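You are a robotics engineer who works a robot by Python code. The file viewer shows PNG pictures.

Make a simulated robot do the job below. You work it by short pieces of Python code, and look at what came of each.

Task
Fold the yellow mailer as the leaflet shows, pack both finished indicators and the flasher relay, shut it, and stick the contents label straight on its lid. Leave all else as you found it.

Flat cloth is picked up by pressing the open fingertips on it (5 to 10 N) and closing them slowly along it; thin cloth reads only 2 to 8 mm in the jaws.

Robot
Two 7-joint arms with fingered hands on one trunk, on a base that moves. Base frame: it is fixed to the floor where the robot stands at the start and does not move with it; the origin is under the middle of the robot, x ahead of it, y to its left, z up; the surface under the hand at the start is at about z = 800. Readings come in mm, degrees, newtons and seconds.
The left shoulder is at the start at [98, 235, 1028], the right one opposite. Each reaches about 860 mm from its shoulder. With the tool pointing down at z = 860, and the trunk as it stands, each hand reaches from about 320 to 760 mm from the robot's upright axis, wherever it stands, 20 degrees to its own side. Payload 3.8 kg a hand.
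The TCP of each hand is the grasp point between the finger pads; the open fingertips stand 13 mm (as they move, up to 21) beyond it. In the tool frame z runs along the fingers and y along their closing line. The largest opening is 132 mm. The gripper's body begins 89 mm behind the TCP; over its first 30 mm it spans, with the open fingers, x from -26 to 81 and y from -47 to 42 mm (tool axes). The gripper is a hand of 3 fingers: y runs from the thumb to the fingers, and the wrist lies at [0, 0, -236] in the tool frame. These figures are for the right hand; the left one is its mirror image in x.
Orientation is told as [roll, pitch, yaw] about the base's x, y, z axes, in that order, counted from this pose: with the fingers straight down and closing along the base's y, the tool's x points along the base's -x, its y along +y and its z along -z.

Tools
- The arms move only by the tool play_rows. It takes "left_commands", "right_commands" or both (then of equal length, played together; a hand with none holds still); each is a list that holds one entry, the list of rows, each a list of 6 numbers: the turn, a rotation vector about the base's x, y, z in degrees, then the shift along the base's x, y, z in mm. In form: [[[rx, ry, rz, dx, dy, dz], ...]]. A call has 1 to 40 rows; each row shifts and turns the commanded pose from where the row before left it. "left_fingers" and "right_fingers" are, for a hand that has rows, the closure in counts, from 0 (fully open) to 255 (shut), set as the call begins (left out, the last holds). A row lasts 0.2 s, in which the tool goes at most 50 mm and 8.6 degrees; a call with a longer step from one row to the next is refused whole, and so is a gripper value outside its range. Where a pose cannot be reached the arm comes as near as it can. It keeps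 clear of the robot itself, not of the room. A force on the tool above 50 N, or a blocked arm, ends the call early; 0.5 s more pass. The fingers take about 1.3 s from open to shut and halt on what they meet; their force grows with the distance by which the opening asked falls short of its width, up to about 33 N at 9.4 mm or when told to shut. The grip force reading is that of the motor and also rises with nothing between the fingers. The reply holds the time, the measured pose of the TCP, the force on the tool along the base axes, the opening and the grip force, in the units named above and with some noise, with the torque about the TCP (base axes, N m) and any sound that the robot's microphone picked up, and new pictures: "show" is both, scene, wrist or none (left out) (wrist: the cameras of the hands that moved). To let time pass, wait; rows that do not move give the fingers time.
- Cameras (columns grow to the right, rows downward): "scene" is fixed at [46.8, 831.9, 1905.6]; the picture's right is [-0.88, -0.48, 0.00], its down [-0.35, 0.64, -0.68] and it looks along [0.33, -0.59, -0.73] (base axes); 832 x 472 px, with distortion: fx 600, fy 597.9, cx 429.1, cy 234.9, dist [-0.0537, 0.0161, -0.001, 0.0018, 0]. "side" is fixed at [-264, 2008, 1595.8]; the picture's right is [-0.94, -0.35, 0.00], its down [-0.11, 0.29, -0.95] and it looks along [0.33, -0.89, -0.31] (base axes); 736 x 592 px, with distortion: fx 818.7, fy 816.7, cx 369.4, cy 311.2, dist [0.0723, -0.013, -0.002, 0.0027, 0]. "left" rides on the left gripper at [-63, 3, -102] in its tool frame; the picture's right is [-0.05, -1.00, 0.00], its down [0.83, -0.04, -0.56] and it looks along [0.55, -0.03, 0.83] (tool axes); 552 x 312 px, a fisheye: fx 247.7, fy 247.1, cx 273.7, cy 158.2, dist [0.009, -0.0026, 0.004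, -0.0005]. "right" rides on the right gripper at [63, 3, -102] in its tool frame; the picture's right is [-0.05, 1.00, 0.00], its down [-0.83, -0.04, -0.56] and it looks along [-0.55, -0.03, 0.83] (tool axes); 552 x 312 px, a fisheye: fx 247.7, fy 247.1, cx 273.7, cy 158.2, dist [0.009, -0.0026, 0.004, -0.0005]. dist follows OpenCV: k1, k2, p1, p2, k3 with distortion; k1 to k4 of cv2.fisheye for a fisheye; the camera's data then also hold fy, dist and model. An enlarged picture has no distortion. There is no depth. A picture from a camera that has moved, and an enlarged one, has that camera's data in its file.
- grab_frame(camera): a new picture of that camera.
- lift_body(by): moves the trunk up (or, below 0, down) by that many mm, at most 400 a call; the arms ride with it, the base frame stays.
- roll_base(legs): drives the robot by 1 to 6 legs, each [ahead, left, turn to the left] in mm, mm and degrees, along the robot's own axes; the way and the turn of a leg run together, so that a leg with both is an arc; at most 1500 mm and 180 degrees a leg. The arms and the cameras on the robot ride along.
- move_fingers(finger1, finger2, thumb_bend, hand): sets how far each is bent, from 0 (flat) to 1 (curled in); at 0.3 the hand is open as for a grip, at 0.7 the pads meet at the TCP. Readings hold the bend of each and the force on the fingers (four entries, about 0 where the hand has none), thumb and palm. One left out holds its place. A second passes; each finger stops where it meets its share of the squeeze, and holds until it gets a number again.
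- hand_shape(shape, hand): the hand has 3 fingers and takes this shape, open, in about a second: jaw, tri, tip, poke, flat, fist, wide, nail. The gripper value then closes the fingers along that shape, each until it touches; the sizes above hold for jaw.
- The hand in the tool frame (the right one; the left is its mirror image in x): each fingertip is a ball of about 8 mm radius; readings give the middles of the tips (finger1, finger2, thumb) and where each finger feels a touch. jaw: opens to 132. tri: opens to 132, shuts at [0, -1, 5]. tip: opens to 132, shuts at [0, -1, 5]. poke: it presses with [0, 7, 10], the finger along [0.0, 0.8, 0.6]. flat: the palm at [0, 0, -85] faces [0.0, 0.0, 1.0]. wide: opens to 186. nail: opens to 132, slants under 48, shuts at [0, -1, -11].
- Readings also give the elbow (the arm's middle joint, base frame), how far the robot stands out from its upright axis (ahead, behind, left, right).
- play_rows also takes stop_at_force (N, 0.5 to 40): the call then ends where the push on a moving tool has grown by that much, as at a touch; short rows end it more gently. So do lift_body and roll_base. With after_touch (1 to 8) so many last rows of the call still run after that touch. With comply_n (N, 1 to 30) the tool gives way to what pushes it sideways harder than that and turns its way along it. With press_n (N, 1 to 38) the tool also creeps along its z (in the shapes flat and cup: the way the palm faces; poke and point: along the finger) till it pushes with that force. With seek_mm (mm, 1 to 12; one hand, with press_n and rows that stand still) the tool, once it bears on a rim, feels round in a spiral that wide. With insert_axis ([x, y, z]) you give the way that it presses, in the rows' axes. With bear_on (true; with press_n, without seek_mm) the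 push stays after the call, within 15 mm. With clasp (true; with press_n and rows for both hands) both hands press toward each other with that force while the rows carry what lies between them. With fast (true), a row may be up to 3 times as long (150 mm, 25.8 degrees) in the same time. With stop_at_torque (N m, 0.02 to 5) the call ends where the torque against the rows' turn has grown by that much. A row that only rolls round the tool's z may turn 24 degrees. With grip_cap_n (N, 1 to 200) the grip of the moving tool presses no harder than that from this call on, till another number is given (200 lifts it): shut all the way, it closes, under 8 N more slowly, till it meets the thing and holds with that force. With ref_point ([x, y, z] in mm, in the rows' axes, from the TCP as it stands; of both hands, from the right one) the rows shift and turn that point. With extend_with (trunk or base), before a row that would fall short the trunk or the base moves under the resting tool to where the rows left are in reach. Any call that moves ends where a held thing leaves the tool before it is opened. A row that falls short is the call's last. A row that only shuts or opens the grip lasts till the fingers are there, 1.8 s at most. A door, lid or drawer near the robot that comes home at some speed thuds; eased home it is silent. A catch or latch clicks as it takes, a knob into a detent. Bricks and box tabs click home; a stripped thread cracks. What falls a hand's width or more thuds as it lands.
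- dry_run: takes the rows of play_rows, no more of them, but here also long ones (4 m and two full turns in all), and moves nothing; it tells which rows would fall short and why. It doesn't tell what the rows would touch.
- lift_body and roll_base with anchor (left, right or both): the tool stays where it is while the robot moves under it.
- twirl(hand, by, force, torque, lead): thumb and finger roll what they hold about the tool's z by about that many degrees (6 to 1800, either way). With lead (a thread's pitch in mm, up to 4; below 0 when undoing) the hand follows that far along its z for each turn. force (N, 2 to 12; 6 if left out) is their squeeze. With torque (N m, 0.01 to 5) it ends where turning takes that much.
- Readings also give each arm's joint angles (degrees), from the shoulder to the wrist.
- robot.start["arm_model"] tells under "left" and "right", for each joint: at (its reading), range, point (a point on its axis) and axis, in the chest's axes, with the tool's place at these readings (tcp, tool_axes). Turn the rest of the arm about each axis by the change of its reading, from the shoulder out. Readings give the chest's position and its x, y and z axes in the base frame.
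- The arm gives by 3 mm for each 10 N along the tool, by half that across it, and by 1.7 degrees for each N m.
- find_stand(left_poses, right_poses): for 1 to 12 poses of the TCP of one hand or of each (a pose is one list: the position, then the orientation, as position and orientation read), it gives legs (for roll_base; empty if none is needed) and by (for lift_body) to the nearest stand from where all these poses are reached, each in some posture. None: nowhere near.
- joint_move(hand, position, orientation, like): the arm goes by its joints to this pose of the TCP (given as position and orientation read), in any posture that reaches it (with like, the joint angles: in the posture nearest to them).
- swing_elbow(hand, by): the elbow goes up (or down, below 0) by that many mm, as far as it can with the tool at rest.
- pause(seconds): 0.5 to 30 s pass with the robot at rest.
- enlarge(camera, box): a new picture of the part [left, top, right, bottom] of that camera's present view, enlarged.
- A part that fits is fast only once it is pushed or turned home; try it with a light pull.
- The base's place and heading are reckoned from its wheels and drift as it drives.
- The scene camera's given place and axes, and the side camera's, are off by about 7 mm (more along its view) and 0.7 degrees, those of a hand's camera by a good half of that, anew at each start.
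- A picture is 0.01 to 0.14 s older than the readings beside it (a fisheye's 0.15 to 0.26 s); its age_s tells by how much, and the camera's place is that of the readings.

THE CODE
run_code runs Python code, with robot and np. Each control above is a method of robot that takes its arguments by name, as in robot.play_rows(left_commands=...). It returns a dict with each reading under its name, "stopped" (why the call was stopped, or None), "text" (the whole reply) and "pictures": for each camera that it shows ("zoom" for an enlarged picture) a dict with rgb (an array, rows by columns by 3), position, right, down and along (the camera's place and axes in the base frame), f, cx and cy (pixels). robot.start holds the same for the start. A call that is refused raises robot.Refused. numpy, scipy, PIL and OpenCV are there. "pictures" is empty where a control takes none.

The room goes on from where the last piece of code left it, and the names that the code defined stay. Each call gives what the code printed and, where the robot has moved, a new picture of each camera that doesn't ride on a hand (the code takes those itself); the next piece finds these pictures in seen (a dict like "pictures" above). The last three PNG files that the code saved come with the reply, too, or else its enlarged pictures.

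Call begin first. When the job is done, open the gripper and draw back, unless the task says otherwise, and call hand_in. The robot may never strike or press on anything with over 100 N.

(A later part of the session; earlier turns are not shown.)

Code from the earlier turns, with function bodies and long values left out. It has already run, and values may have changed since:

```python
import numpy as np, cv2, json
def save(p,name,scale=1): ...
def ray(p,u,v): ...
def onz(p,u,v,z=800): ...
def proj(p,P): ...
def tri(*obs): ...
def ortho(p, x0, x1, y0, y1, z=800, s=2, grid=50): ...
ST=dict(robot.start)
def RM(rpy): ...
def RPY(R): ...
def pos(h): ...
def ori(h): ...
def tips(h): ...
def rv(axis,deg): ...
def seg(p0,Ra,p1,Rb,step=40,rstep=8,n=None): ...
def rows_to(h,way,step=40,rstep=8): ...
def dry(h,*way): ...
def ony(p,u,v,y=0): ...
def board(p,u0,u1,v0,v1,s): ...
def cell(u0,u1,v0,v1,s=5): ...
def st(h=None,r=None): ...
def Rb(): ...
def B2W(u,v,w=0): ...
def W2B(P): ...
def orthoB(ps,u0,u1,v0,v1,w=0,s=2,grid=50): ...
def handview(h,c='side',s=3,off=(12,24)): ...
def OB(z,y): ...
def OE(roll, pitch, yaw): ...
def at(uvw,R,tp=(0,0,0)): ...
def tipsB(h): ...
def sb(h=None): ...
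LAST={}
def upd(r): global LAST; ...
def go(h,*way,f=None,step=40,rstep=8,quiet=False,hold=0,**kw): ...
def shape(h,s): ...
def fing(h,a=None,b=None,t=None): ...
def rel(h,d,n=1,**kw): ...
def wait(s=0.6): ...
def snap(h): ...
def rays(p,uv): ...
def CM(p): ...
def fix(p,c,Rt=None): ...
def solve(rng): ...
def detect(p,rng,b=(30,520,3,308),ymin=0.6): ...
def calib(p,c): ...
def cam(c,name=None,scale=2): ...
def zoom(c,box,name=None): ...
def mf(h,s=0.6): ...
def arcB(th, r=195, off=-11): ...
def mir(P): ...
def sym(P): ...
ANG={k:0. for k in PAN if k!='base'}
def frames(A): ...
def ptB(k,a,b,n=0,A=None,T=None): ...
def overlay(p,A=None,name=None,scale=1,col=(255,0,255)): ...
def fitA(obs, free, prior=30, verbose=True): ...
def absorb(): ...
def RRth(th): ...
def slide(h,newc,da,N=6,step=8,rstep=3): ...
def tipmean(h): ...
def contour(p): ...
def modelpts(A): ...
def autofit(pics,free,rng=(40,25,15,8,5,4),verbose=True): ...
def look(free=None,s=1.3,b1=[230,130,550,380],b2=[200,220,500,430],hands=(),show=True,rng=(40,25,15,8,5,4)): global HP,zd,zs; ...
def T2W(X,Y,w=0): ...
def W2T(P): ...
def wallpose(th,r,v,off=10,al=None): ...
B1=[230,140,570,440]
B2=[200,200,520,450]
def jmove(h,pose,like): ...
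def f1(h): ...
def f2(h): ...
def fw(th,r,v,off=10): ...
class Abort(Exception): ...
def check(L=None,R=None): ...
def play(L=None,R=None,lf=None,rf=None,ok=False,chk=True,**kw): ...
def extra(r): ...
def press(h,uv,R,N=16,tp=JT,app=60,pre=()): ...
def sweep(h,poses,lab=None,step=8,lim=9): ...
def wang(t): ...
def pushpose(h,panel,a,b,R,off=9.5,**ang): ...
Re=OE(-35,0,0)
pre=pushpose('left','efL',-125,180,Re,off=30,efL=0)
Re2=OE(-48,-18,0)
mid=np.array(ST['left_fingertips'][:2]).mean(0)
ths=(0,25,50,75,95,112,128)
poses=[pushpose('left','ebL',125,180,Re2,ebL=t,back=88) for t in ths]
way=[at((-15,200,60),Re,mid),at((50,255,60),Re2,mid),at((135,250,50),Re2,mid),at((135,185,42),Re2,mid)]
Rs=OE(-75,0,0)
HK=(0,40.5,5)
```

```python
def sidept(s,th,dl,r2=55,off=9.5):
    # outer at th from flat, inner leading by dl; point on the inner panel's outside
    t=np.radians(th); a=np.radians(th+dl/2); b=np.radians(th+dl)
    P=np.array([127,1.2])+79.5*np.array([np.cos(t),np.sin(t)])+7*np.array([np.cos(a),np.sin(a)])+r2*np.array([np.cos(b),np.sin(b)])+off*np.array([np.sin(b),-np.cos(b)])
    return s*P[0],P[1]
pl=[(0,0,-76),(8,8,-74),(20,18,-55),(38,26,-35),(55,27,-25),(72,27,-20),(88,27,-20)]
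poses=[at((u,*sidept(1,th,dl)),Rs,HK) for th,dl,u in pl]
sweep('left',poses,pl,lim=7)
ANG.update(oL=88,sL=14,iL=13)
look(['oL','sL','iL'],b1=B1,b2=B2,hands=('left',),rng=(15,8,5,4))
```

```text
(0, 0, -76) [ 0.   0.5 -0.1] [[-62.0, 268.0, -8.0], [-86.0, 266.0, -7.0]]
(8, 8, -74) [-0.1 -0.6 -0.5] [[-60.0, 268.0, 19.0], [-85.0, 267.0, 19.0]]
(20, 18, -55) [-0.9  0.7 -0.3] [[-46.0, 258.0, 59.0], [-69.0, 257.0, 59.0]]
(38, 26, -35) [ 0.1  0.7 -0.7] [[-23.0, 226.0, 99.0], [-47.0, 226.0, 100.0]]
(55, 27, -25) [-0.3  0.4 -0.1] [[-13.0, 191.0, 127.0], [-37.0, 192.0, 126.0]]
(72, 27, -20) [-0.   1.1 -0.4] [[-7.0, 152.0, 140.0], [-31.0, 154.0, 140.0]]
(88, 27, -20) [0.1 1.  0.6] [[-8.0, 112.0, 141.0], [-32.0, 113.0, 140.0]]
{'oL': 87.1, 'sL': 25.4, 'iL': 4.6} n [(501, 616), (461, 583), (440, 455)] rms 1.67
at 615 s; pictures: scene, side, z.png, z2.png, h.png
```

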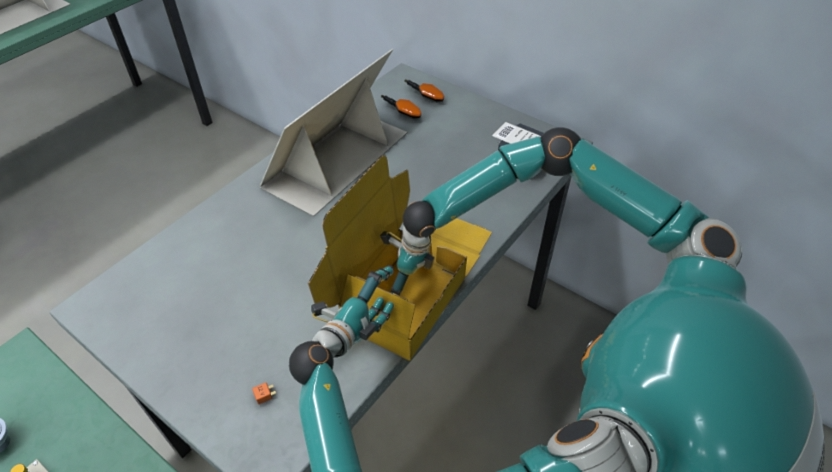

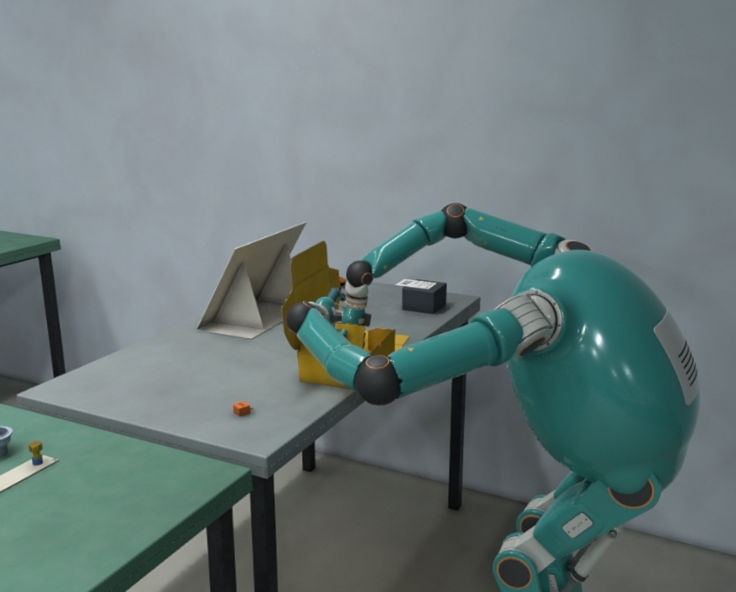

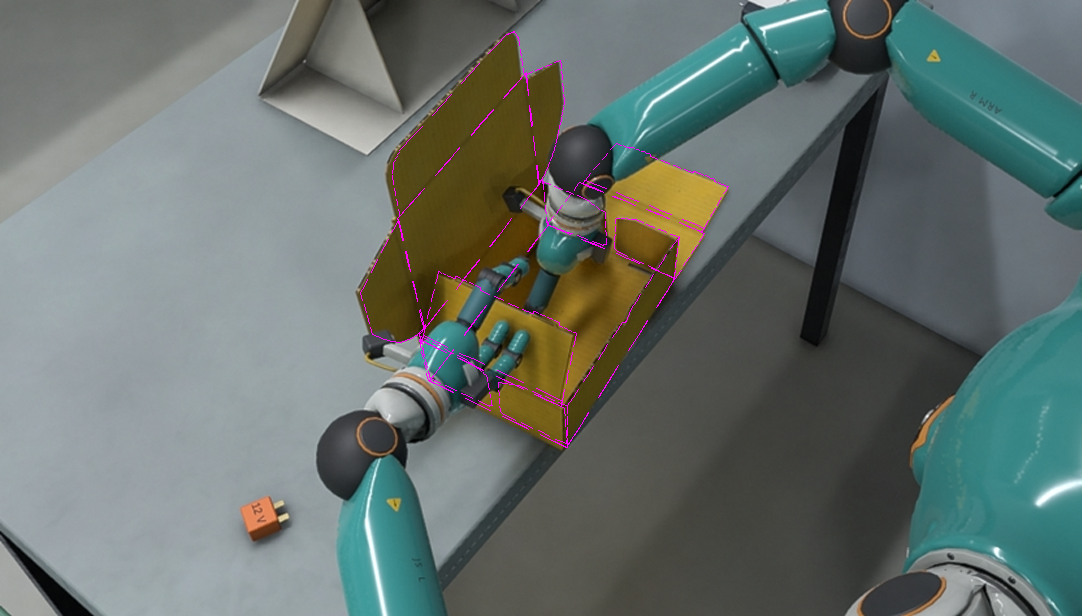

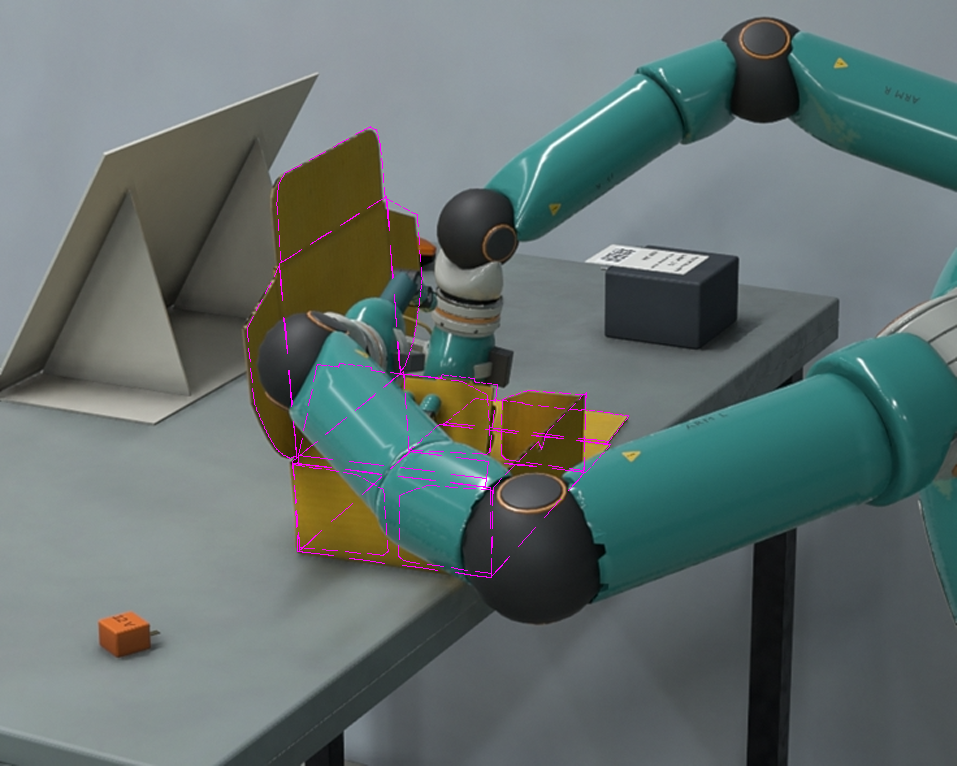

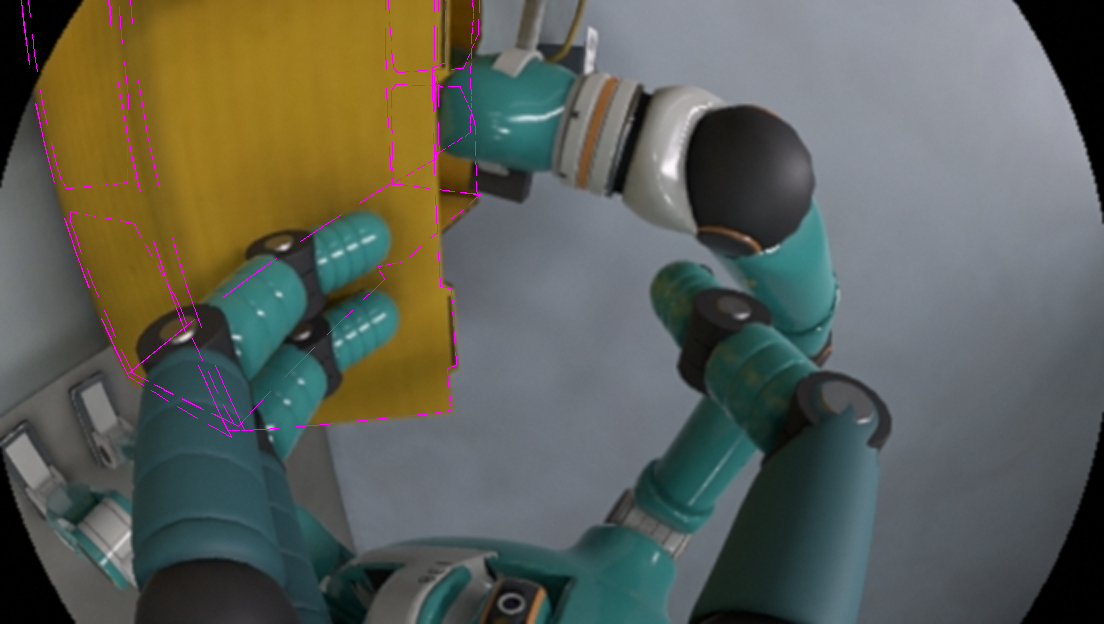

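```python
go('left',*[at((-20,*sidept(1,th,dl)),Rs,HK) for th,dl in((75,18),(60,6),(48,0))],step=12,quiet=True)
go('left',at((-20,275,85),Rs,HK),step=12); wait()
ANG.update(oL=52,sL=0,iL=0)
look(['oL','sL'],b1=B1,b2=B2,hands=('left',),rng=(25,15,8,5,4))
```

```text
L tcp [-19.7 268.8 125.2] tips [ -7.7 274.8  85.6] [-32.7 273.7  85.9] [-20.  253.9 165. ] F [ 0.2 -0.2  0.5] ff [0.0, 0.0] [0.0, 0.0] J [ 51  80 -22  81 -26  73 -87] el [-312  561  195]
{'oL': 56.7, 'sL': 7.3} n [(552, 626), (808, 884), (303, 303)] rms 1.75
at 620 s; pictures: scene, side, z.png, z2.png, h.png
```

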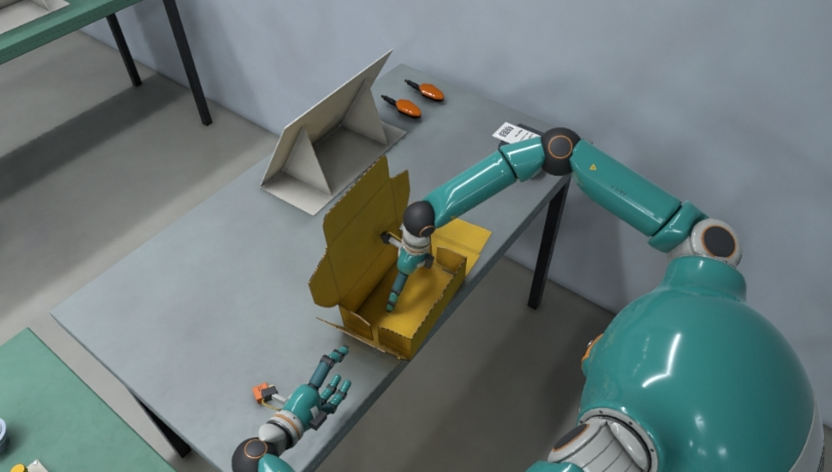

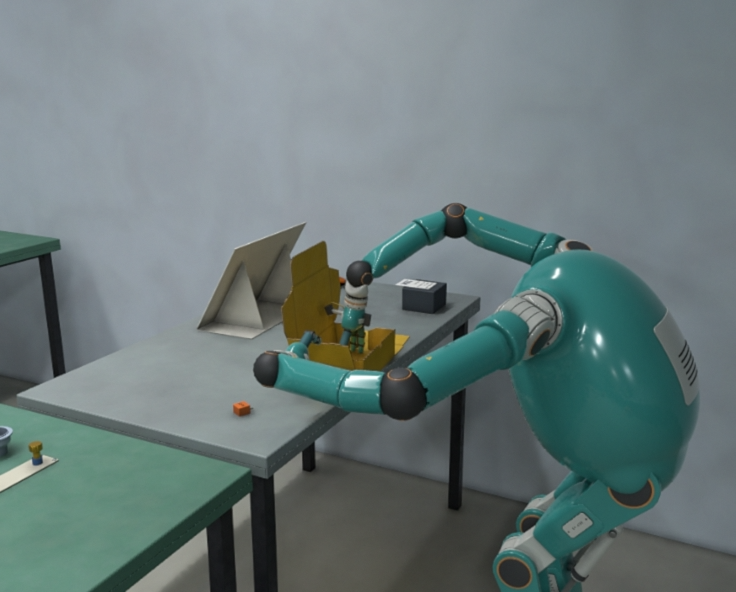

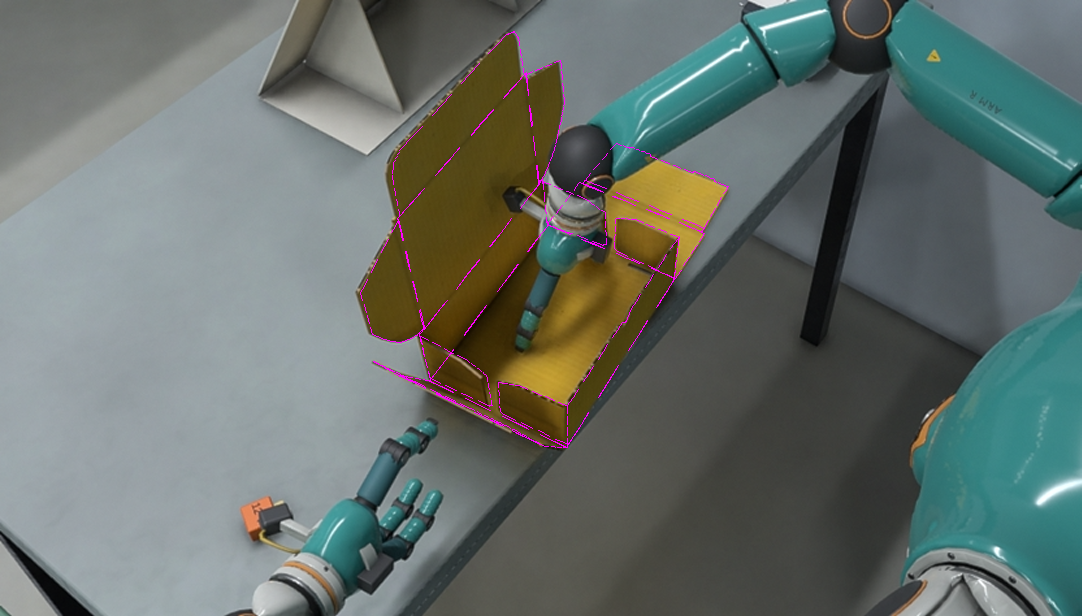

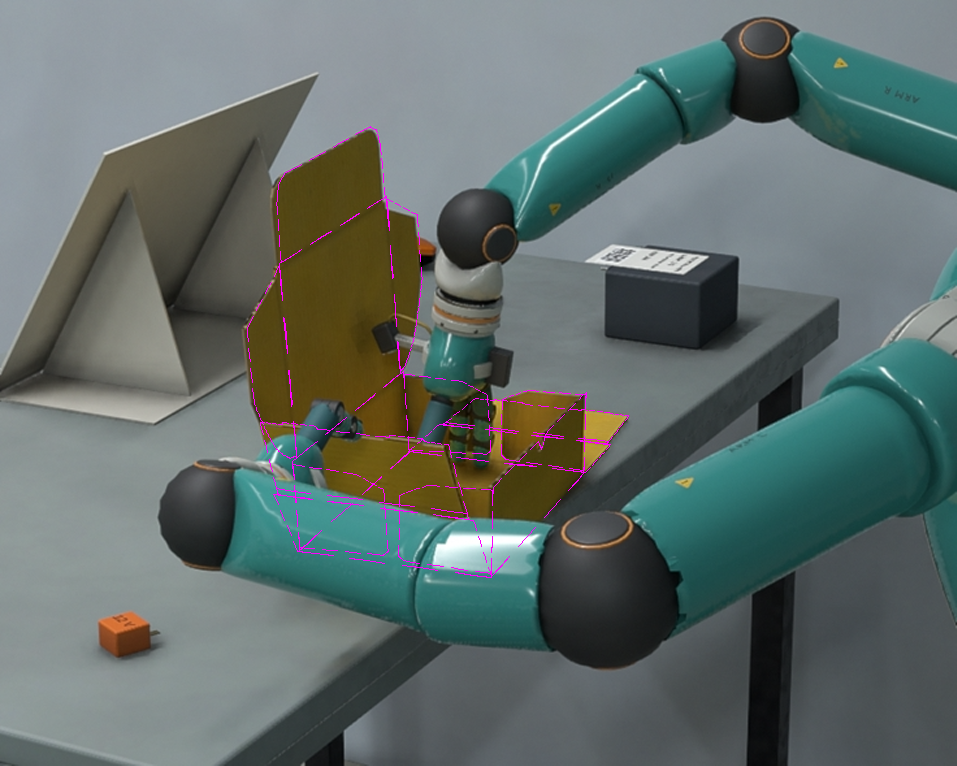

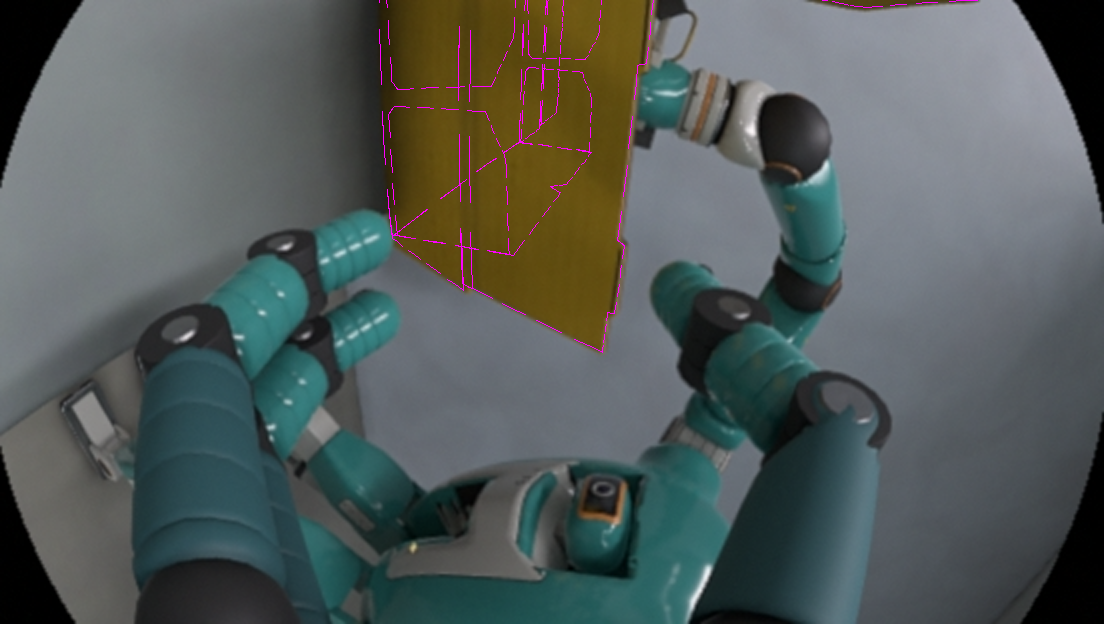

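```python
def vpose(s,T,F,u=-12):
    T=np.array([u,s*T[0],T[1]]);F=np.array([u,s*F[0],F[1]]); d=np.linalg.norm(F-T); y=(F-T)/d
    z=s*np.array([0,y[2],-y[1]]); R=OB(z,y)
    return at((F+T)/2,R,(0,-0.7,5)),int(np.clip(round((75.3-d/2)/0.263),0,255))
def vstep(h,T,F,u=-12,lab='',lim=9,step=6,rstep=3,ok=False):
    p_,c=vpose(1 if h=='left' else -1,T,F,u)
    r=go(h,p_,f=c,step=step,rstep=rstep,quiet=True,stop_at_force=lim,ok=ok); Fm=mf(h,0.5); t=tipsB(h)
    print(lab,'c',c,'F',Fm.round(1),'fing',t[:2,1:].round(0).tolist(),'thumb',t[2,1:].round(0),'ff',ST[h+'_finger forces'][:2],ST[h+'_finger forces'][4],'J',np.round(ST[h+'_joint angles']).astype(int))
    return r
def below(T,tilt=70,d=81): return (T[0]+d*np.cos(np.radians(tilt)),T[1]-d*np.sin(np.radians(tilt)))
seq=[((245,108),None),(sidept(1,57,7,58),None),(sidept(1,70,17,58),None),(sidept(1,81,25,58),None)]
seq=[(T,below(T)) for T,_ in seq]+[(sidept(1,90,ph,58),(138.5,w)) for ph,w in((28,66),(45,66),(60,64),(75,62),(90,60))]
full=seq+[(sidept(1,90,ph,58),(138.5,w)) for ph,w in((120,50),(150,38),(180,28))]
check(L=rows_to('left',[vpose(1,T,F)[0] for T,F in full],20,6))
for i,(T,F) in enumerate(seq): vstep('left',T,F,lab=i,step=10 if i<4 else 6)
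ANG.update(oL=90,sL=45,iL=45)
look(None,b1=B1,b2=B2,hands=('left',)); zoom('left',[130,0,430,200],'z2.png');
```

```text
0 c 132 F [-0.1 -0.4 -0. ] fing [[273.0, 32.0], [272.0, 32.0]] thumb [245. 109.] ff [0.0, 0.1] 0.0 J [ 52  76 -26  79 -32  72 -88]
1 c 132 F [ 0.3  0.1 -0.1] fing [[235.0, 45.0], [233.0, 45.0]] thumb [207. 122.] ff [0.1, 0.0] 0.1 J [ 55  76 -27  84 -34  66 -83]
2 c 132 F [-0.4  0.1 -0.3] fing [[198.0, 64.0], [197.0, 64.0]] thumb [171. 140.] ff [0.0, 0.0] 0.4 J [ 59  74 -29  88 -37  63 -77]
3 c 132 F [-0.   0.6  0.3] fing [[161.0, 68.0], [160.0, 68.0]] thumb [134. 145.] ff [0.0, 0.0] 0.4 J [ 62  72 -31  91 -40  58 -73]
4 c 127 F [-0.4  3.5  0.8] fing [[139.0, 68.0], [139.0, 68.0]] thumb [108. 147.] ff [1.3, 1.5] 1.3 J [ 67  72 -36  93 -43  55 -69]
5 c 126 F [0.2 2.6 2.1] fing [[137.0, 67.0], [137.0, 67.0]] thumb [ 91. 136.] ff [0.7, 1.1] 1.8 J [ 78  74 -44  96 -54  57 -55]
6 c 124 F [0.6 1.  1.8] fing [[139.0, 64.0], [139.0, 64.0]] thumb [ 79. 125.] ff [0.0, 0.0] 2.2 J [ 86  73 -50  97 -64  61 -46]
7 c 126 F [-0.2  1.3  2.1] fing [[137.0, 62.0], [138.0, 61.0]] thumb [ 68. 110.] ff [0.5, 0.4] 1.7 J [ 93  70 -55  96 -71  67 -38]
8 c 130 F [-0.1  0.1  2.6] fing [[138.0, 60.0], [138.0, 60.0]] thumb [65. 95.] ff [0.0, 0.2] 2.1 J [ 99  66 -60  94 -77  75 -32]
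at 640 s; pictures: scene, side, z.png, h.png, z2.png
```

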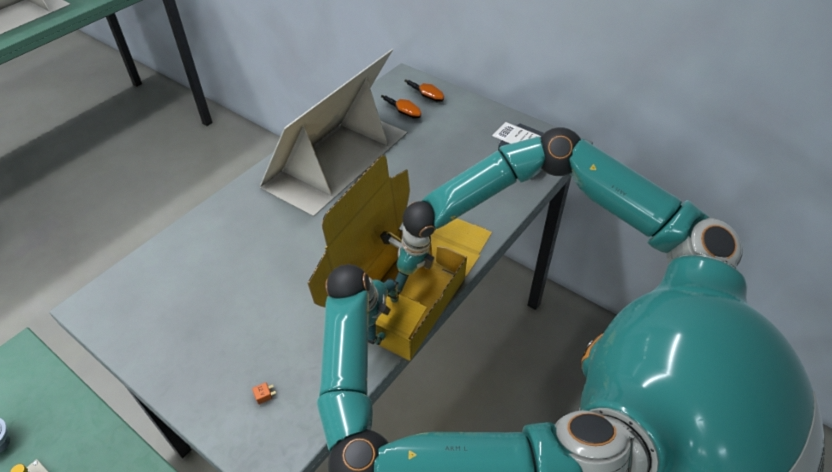

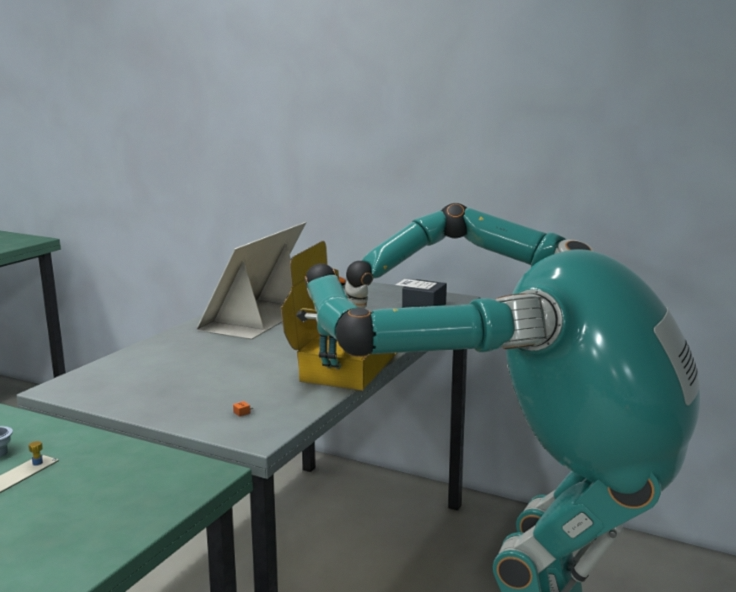

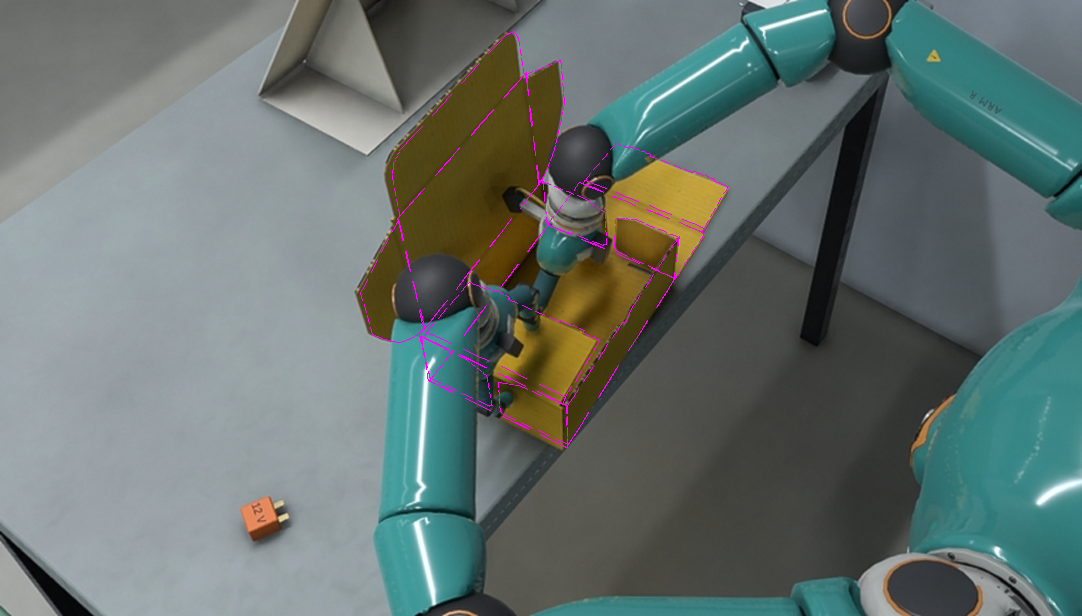

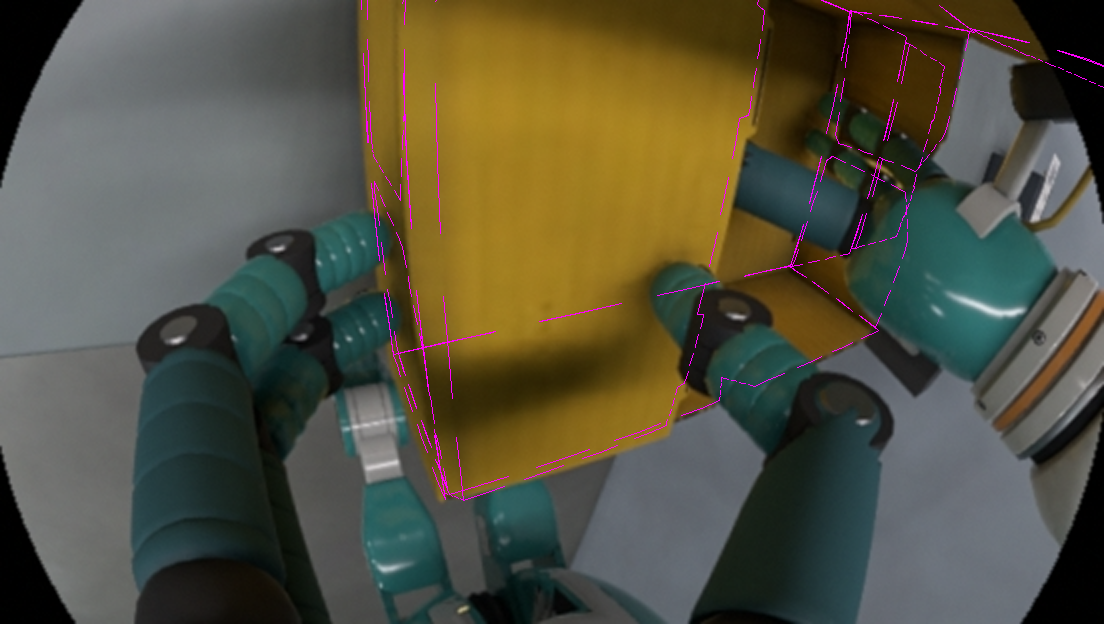

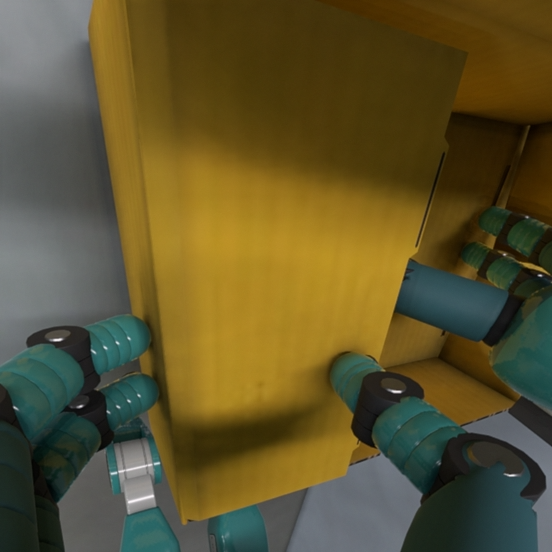

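```python
for ph,w in((105,56),(120,50),(135,45),(150,38),(162,33),(172,30)):
    vstep('left',sidept(1,90,ph,56),(138.5,w),lab=ph,step=5)
ANG.update(oL=90,sL=86,iL=86)
look(None,b1=B1,b2=B2,hands=('right',)); cam('left','z2.png');
```

```text
105 c 139 F [-0.8  3.5  3.9] fing [[137.0, 56.0], [137.0, 57.0]] thumb [71. 79.] ff [1.0, 1.1] 1.6 J [103  62 -63  93 -81  80 -28]
120 c 149 F [-0.1  0.6  1.8] fing [[139.0, 50.0], [139.0, 49.0]] thumb [67. 65.] ff [0.1, 0.3] 1.5 J [105  60 -66  92 -84  83 -26]
135 c 164 F [-1.   1.3  1.9] fing [[137.0, 46.0], [137.0, 45.0]] thumb [78. 51.] ff [1.4, 1.5] 1.8 J [107  56 -69  90 -87  88 -25]
150 c 183 F [-0.5  0.9  2.9] fing [[138.0, 37.0], [138.0, 37.0]] thumb [87. 40.] ff [0.5, 0.9] 1.6 J [108  54 -71  89 -89  89 -24]
162 c 201 F [2.  3.3 5.4] fing [[136.0, 32.0], [136.0, 33.0]] thumb [94. 33.] ff [1.1, 1.8] 1.5 J [108  53 -72  88 -90  91 -23]
172 c 218 F [-0.  -2.4  4.6] fing [[137.0, 32.0], [137.0, 32.0]] thumb [102.  31.] ff [8.7, 9.0] 21.1 J [109  52 -74  87 -90  93 -23]
at 650 s; pictures: scene, side, z.png, h.png, z2.png
```

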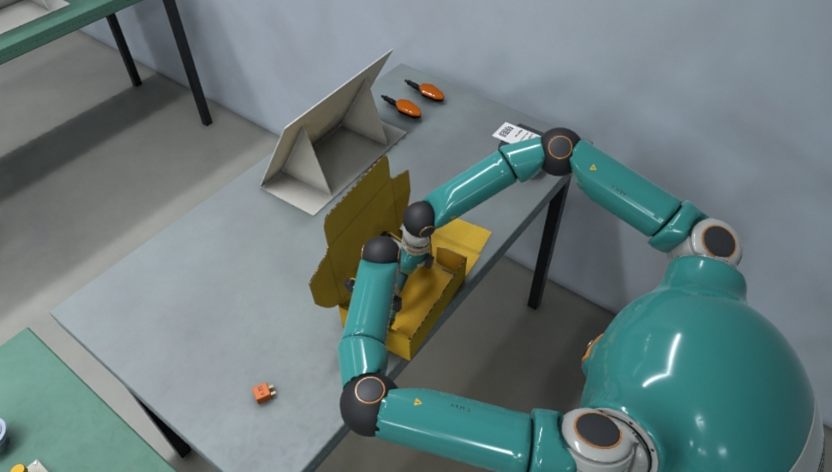

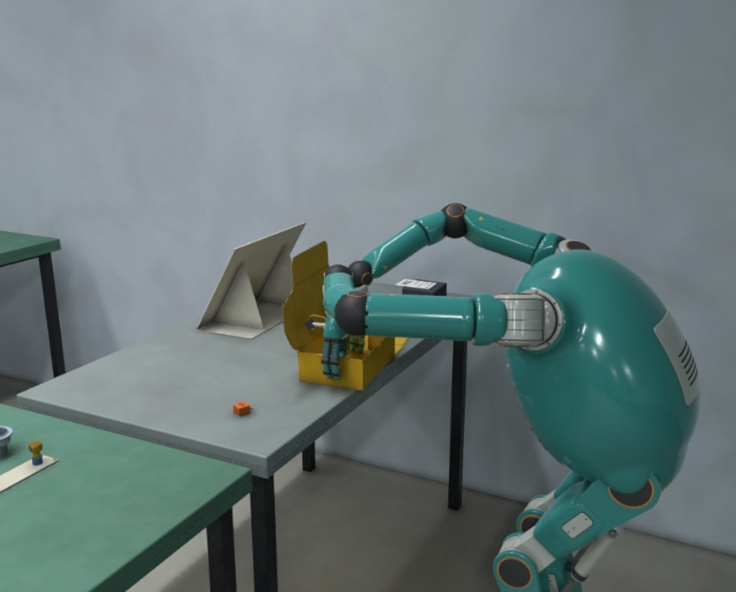

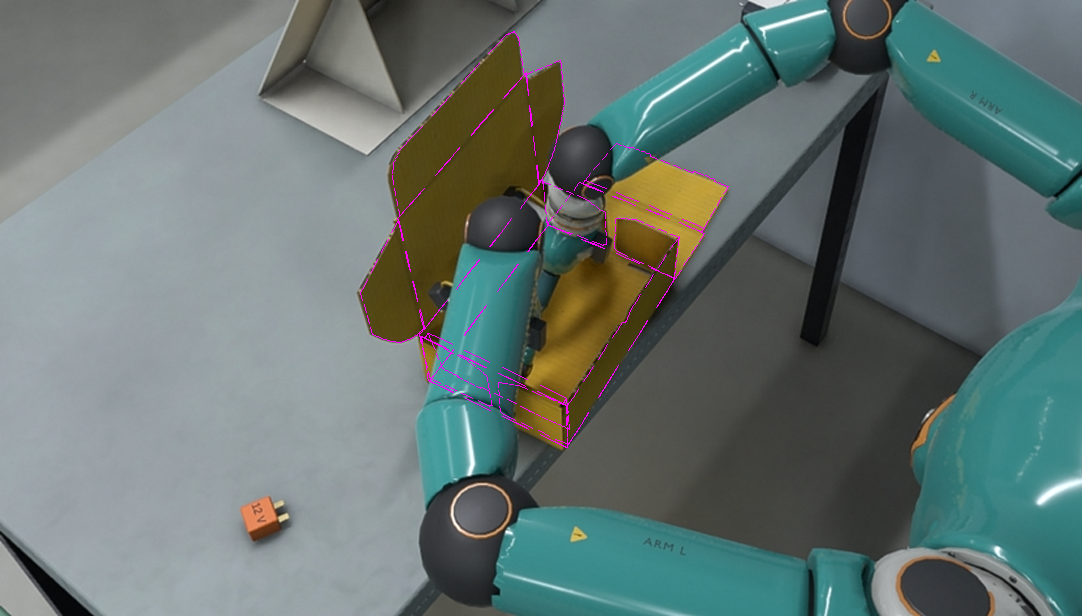

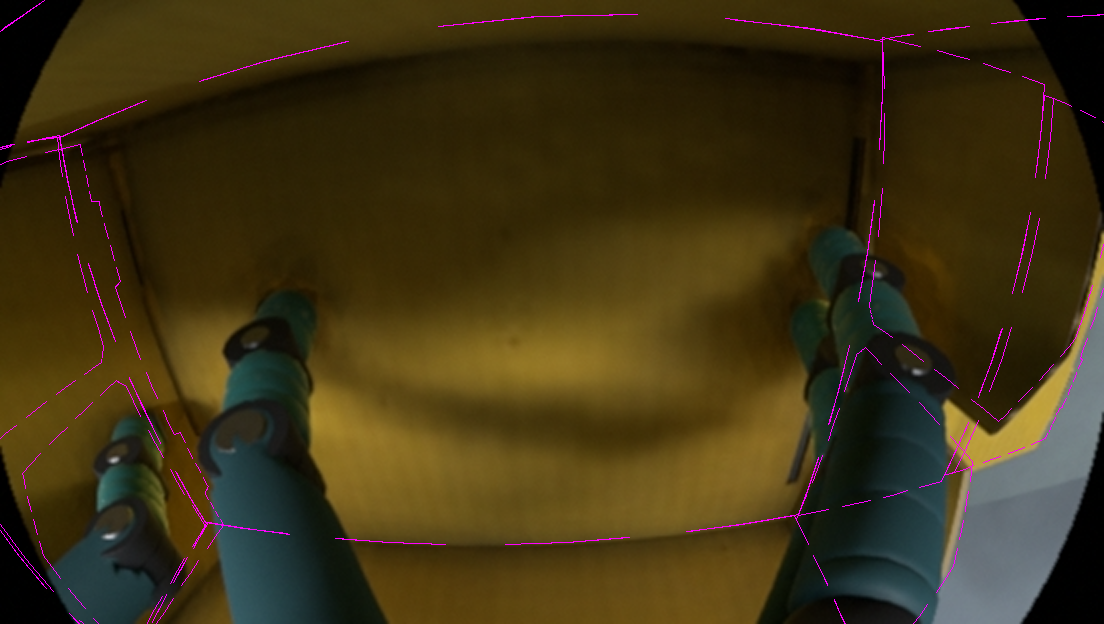

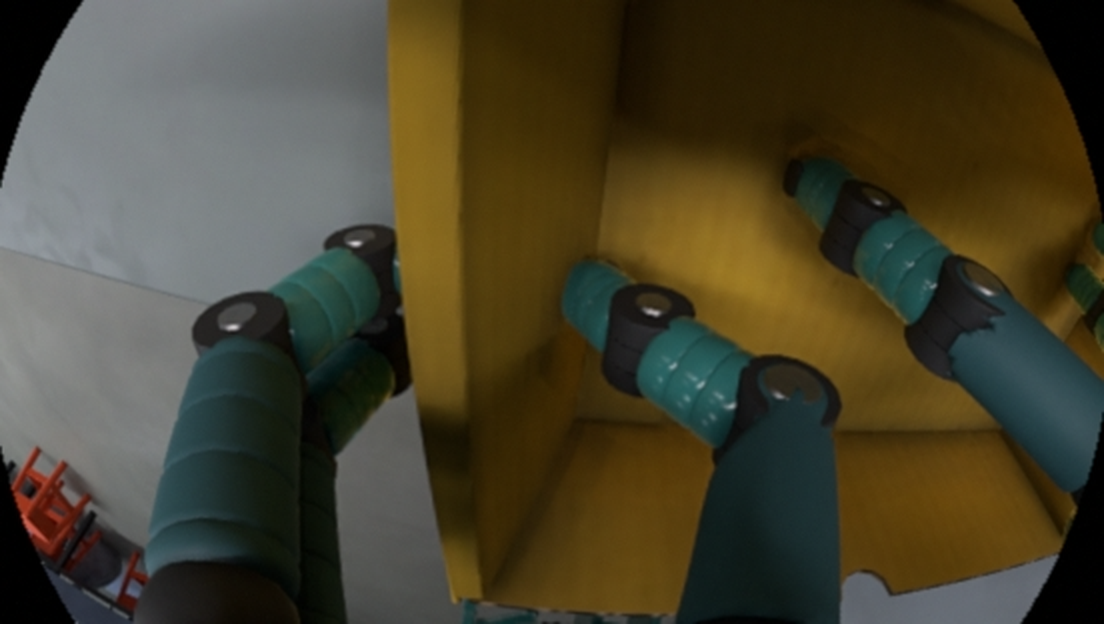

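```python
def bright(p,name,g=0.55,s=1.6):
    im=np.clip((p['rgb']/255.)**g*255,0,255).astype(np.uint8); q=dict(p); q['rgb']=im; save(q,name,s); return q
print(LAST['text'])
za=zoom('right',[20,40,160,260]); bright(za,'a.png')
zb=zoom('left',[170,0,350,312]); bright(zb,'b.png',0.7)
zc=zoom('scene',[370,310,440,370],'c.png')
```

```text
t: 650.2
left_position: [461.7, 257.3, 834.7]
left_orientation: [4.5, 0.0, 1.1]
left_wrist_force: [0.0, -1.8, 4.4]
left_mean force: [0.04, -2.4, 4.56]
left_torque: [-0.14, 0.04, -0.03]
left_grip_width: 24.8
left_gripper_force: 20.9
left_shape: jaw
left_bend: [0.65, 0.65, 0.63]
left_finger forces: [8.7, 9.0, 0.1, 0.0, 21.1, 0.1]
left_fingertips: [[-12.5, 16.9, 4.0], [12.4, 17.6, 4.2], [-0.1, -17.6, 2.3]]
left_touch: [[-11.2, 12.3, 2.7], [11.6, 12.4, 3.7], [0.4, -13.0, 4.0]]
left_joint angles: [109.0, 52.2, -73.6, 87.4, -90.5, 92.7, -22.8]
left_elbow: [315.6, 499.5, 1079.2]
right_position: [491.6, 100.6, 815.4]
right_orientation: [0.9, 9.0, -179.3]
right_wrist_force: [0.1, -0.8, 16.6]
right_mean force: [-0.38, -0.47, 16.86]
right_still pressing with: 17
right_torque: [-0.72, 0.17, -0.07]
right_grip_width: 131.1
right_gripper_force: 0.0
right_shape: jaw
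right_bend: [0.3, 0.3, 0.3]
right_finger forces: [0.0, 12.9, 0.0, 0.1, 3.8, 0.0]
right_fingertips: [[12.5, 73.7, 4.8], [-12.0, 72.6, 5.3], [0.2, -74.9, 3.9]]
right_touch: [-, [-16.2, 78.8, 10.6], [-2.5, -79.0, 11.0]]
right_joint angles: [133.9, 32.7, -114.5, 73.0, -67.5, 59.0, -37.2]
right_elbow: [258.2, -87.1, 1166.2]
trunk travel left (down, up): [-367.0, 115.0]
robot x, y, heading: [-114.0, 187.3, -6.5]
stands out: [678.0, 280.0, 426.0, 305.0]
chest position: [-71.5, 181.7, 1065.9]
chest axes: [[0.8812, -0.104, -0.4612], [0.1174, 0.9931, 0.0003], [0.458, -0.0544, 0.8873]]
stops so far: 2, the hardest at 53 N
at 650 s; pictures: a.png, b.png, c.png
```

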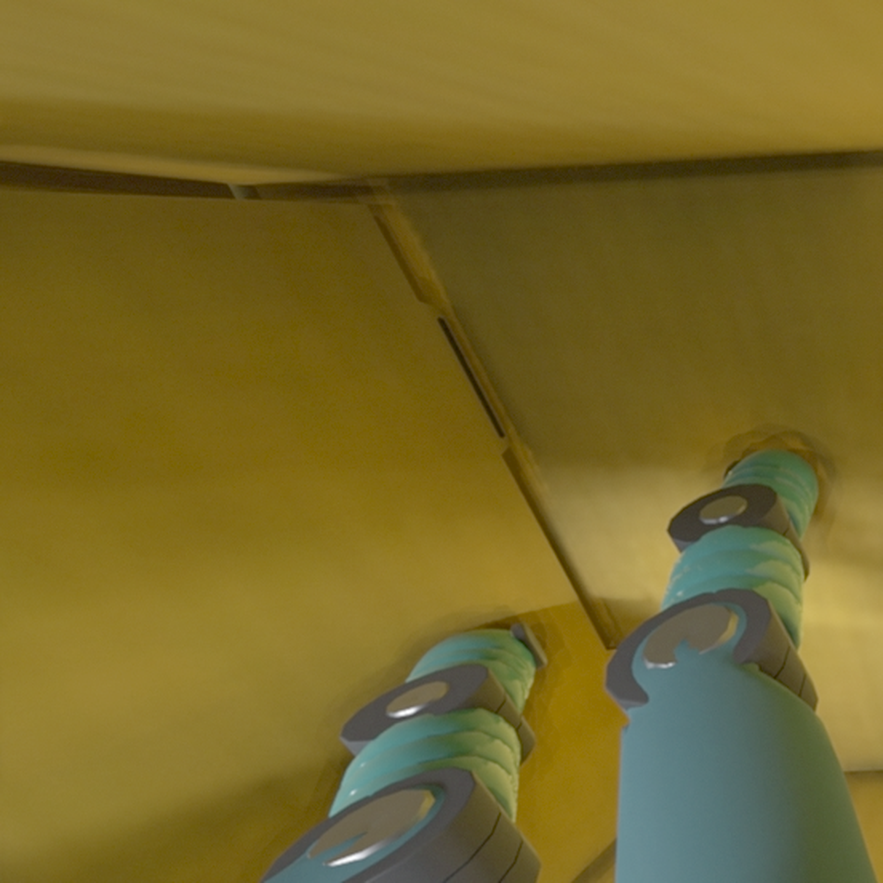

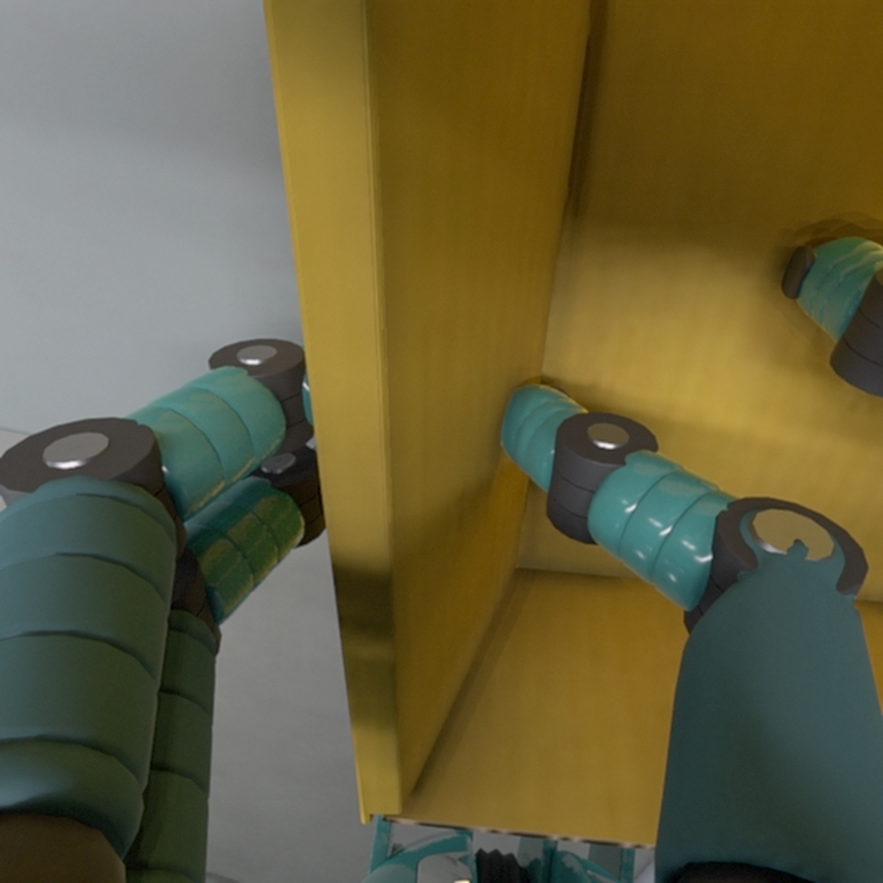

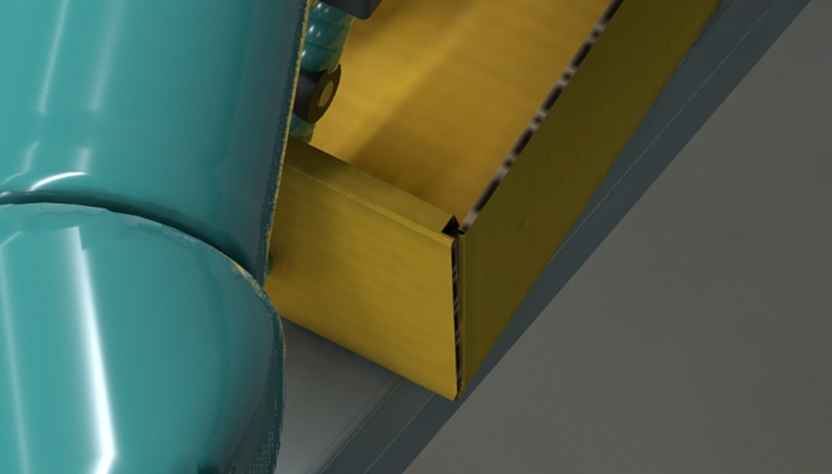

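```python
def onw(p,u,v,w,s=1): return W2B(onz(p,(u+.5)/s-.5,(v+.5)/s-.5,800+w))
print('corner',onw(za,370,205,4,1.6),'tab',onw(za,440,320,2.5,1.6),onw(za,503,437,2.5,1.6),onw(za,608,648,4,1.6))
print('left cam bottom edge',onw(zb,545,380,3,1.6),onw(zb,568,210,3,1.6),onw(zb,518,568,3,1.6))
print('top',onw(zb,362,820,82,1.6),onw(zb,402,813,82,1.6),onw(zb,266,0,82,1.6),onw(zb,365,0,82,1.6))
print(tri((zb,362/1.6,820/1.6),(zc,455,240)), W2B(tri((zb,362/1.6,820/1.6),(zc,455,240))[0]),W2B(tri((zb,402/1.6,813/1.6),(zc,453,216))[0]))
print('R slot',onw(HP[0],858,140,2,2),onw(HP[0],851,228,2,2))
```

```text
corner [74.3 98.7  4. ] tab [53.3 98.8  2.5] [27.9 98.8  2.5] [-31.   99.2   4. ]
left cam bottom edge [-14.9  97.1   3. ] [26.  96.8  3. ] [-82.5  98.    3. ]
top [-77.8 128.7  82. ] [-73.  120.4  82. ] [ 53.2 127.4  82. ] [ 53.6 120.   82. ]
(array([389.1, 267. , 879. ]), [0.9, 0.9]) [-84.1 130.6  79. ] [-79.9 122.9  78.1]
R slot [  55.7 -118.9    2. ] [  30.7 -119.4    2. ]
at 650 s; pictures: none, as the robot has not moved
```

```python
def vstep(h,T,F,u=-12,lab='',lim=9,step=6,rstep=3,ok=False,c=None):
    p_,c0=vpose(1 if h=='left' else -1,T,F,u); c=c0 if c is None else c
    r=go(h,p_,f=c,step=step,rstep=rstep,quiet=True,stop_at_force=lim,ok=ok); Fm=mf(h,0.5); t=tipsB(h)
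    print(lab,'c',c,'F',Fm.round(1),'fing',t[:2,1:].round(0).tolist(),'thumb',t[2,1:].round(0),'ff',ST[h+'_finger forces'][:2],ST[h+'_finger forces'][4],'gf',ST[h+'_gripper_force'])
    return r
vstep('left',(88,30),(140,30),u=-6,lim=15)
vstep('left',(86,17),(140,17),u=-6,lim=15)
for tv in(94,99,104,109):
    vstep('left',(tv,17),(139,17),u=-6,lab=tv,lim=20,step=3)
za=zoom('right',[20,40,160,260]); bright(za,'a.png')
```

```text
c 187 F [-0.5 -0.9  0.3] fing [[138.0, 28.0], [138.0, 29.0]] thumb [91. 31.] ff [0.1, 0.2] 1.0 gf 0.1
 c 184 F [ 0.3 -0.1  1. ] fing [[141.0, 18.0], [140.0, 18.0]] thumb [92. 21.] ff [0.2, 0.2] 1.3 gf 0.0
94 c 201 F [0.7 2.8 1.2] fing [[138.0, 17.0], [138.0, 17.0]] thumb [97. 19.] ff [0.8, 2.5] 1.0 gf 2.4
99 c 210 F [2.8 0.4 0.7] fing [[137.0, 18.0], [137.0, 18.0]] thumb [97. 20.] ff [2.2, 3.6] 5.5 gf 6.2
104 c 220 F [ 1.9 -2.6  1.2] fing [[138.0, 19.0], [136.0, 18.0]] thumb [104.  20.] ff [4.5, 7.0] 14.1 gf 15.7
   >> heard: click, click
109 c 229 F [ 1.4 -1.6  1.7] fing [[137.0, 18.0], [137.0, 18.0]] thumb [113.  20.] ff [0.5, 2.5] 4.5 gf 6.9
at 659 s; pictures: scene, side, a.png
```

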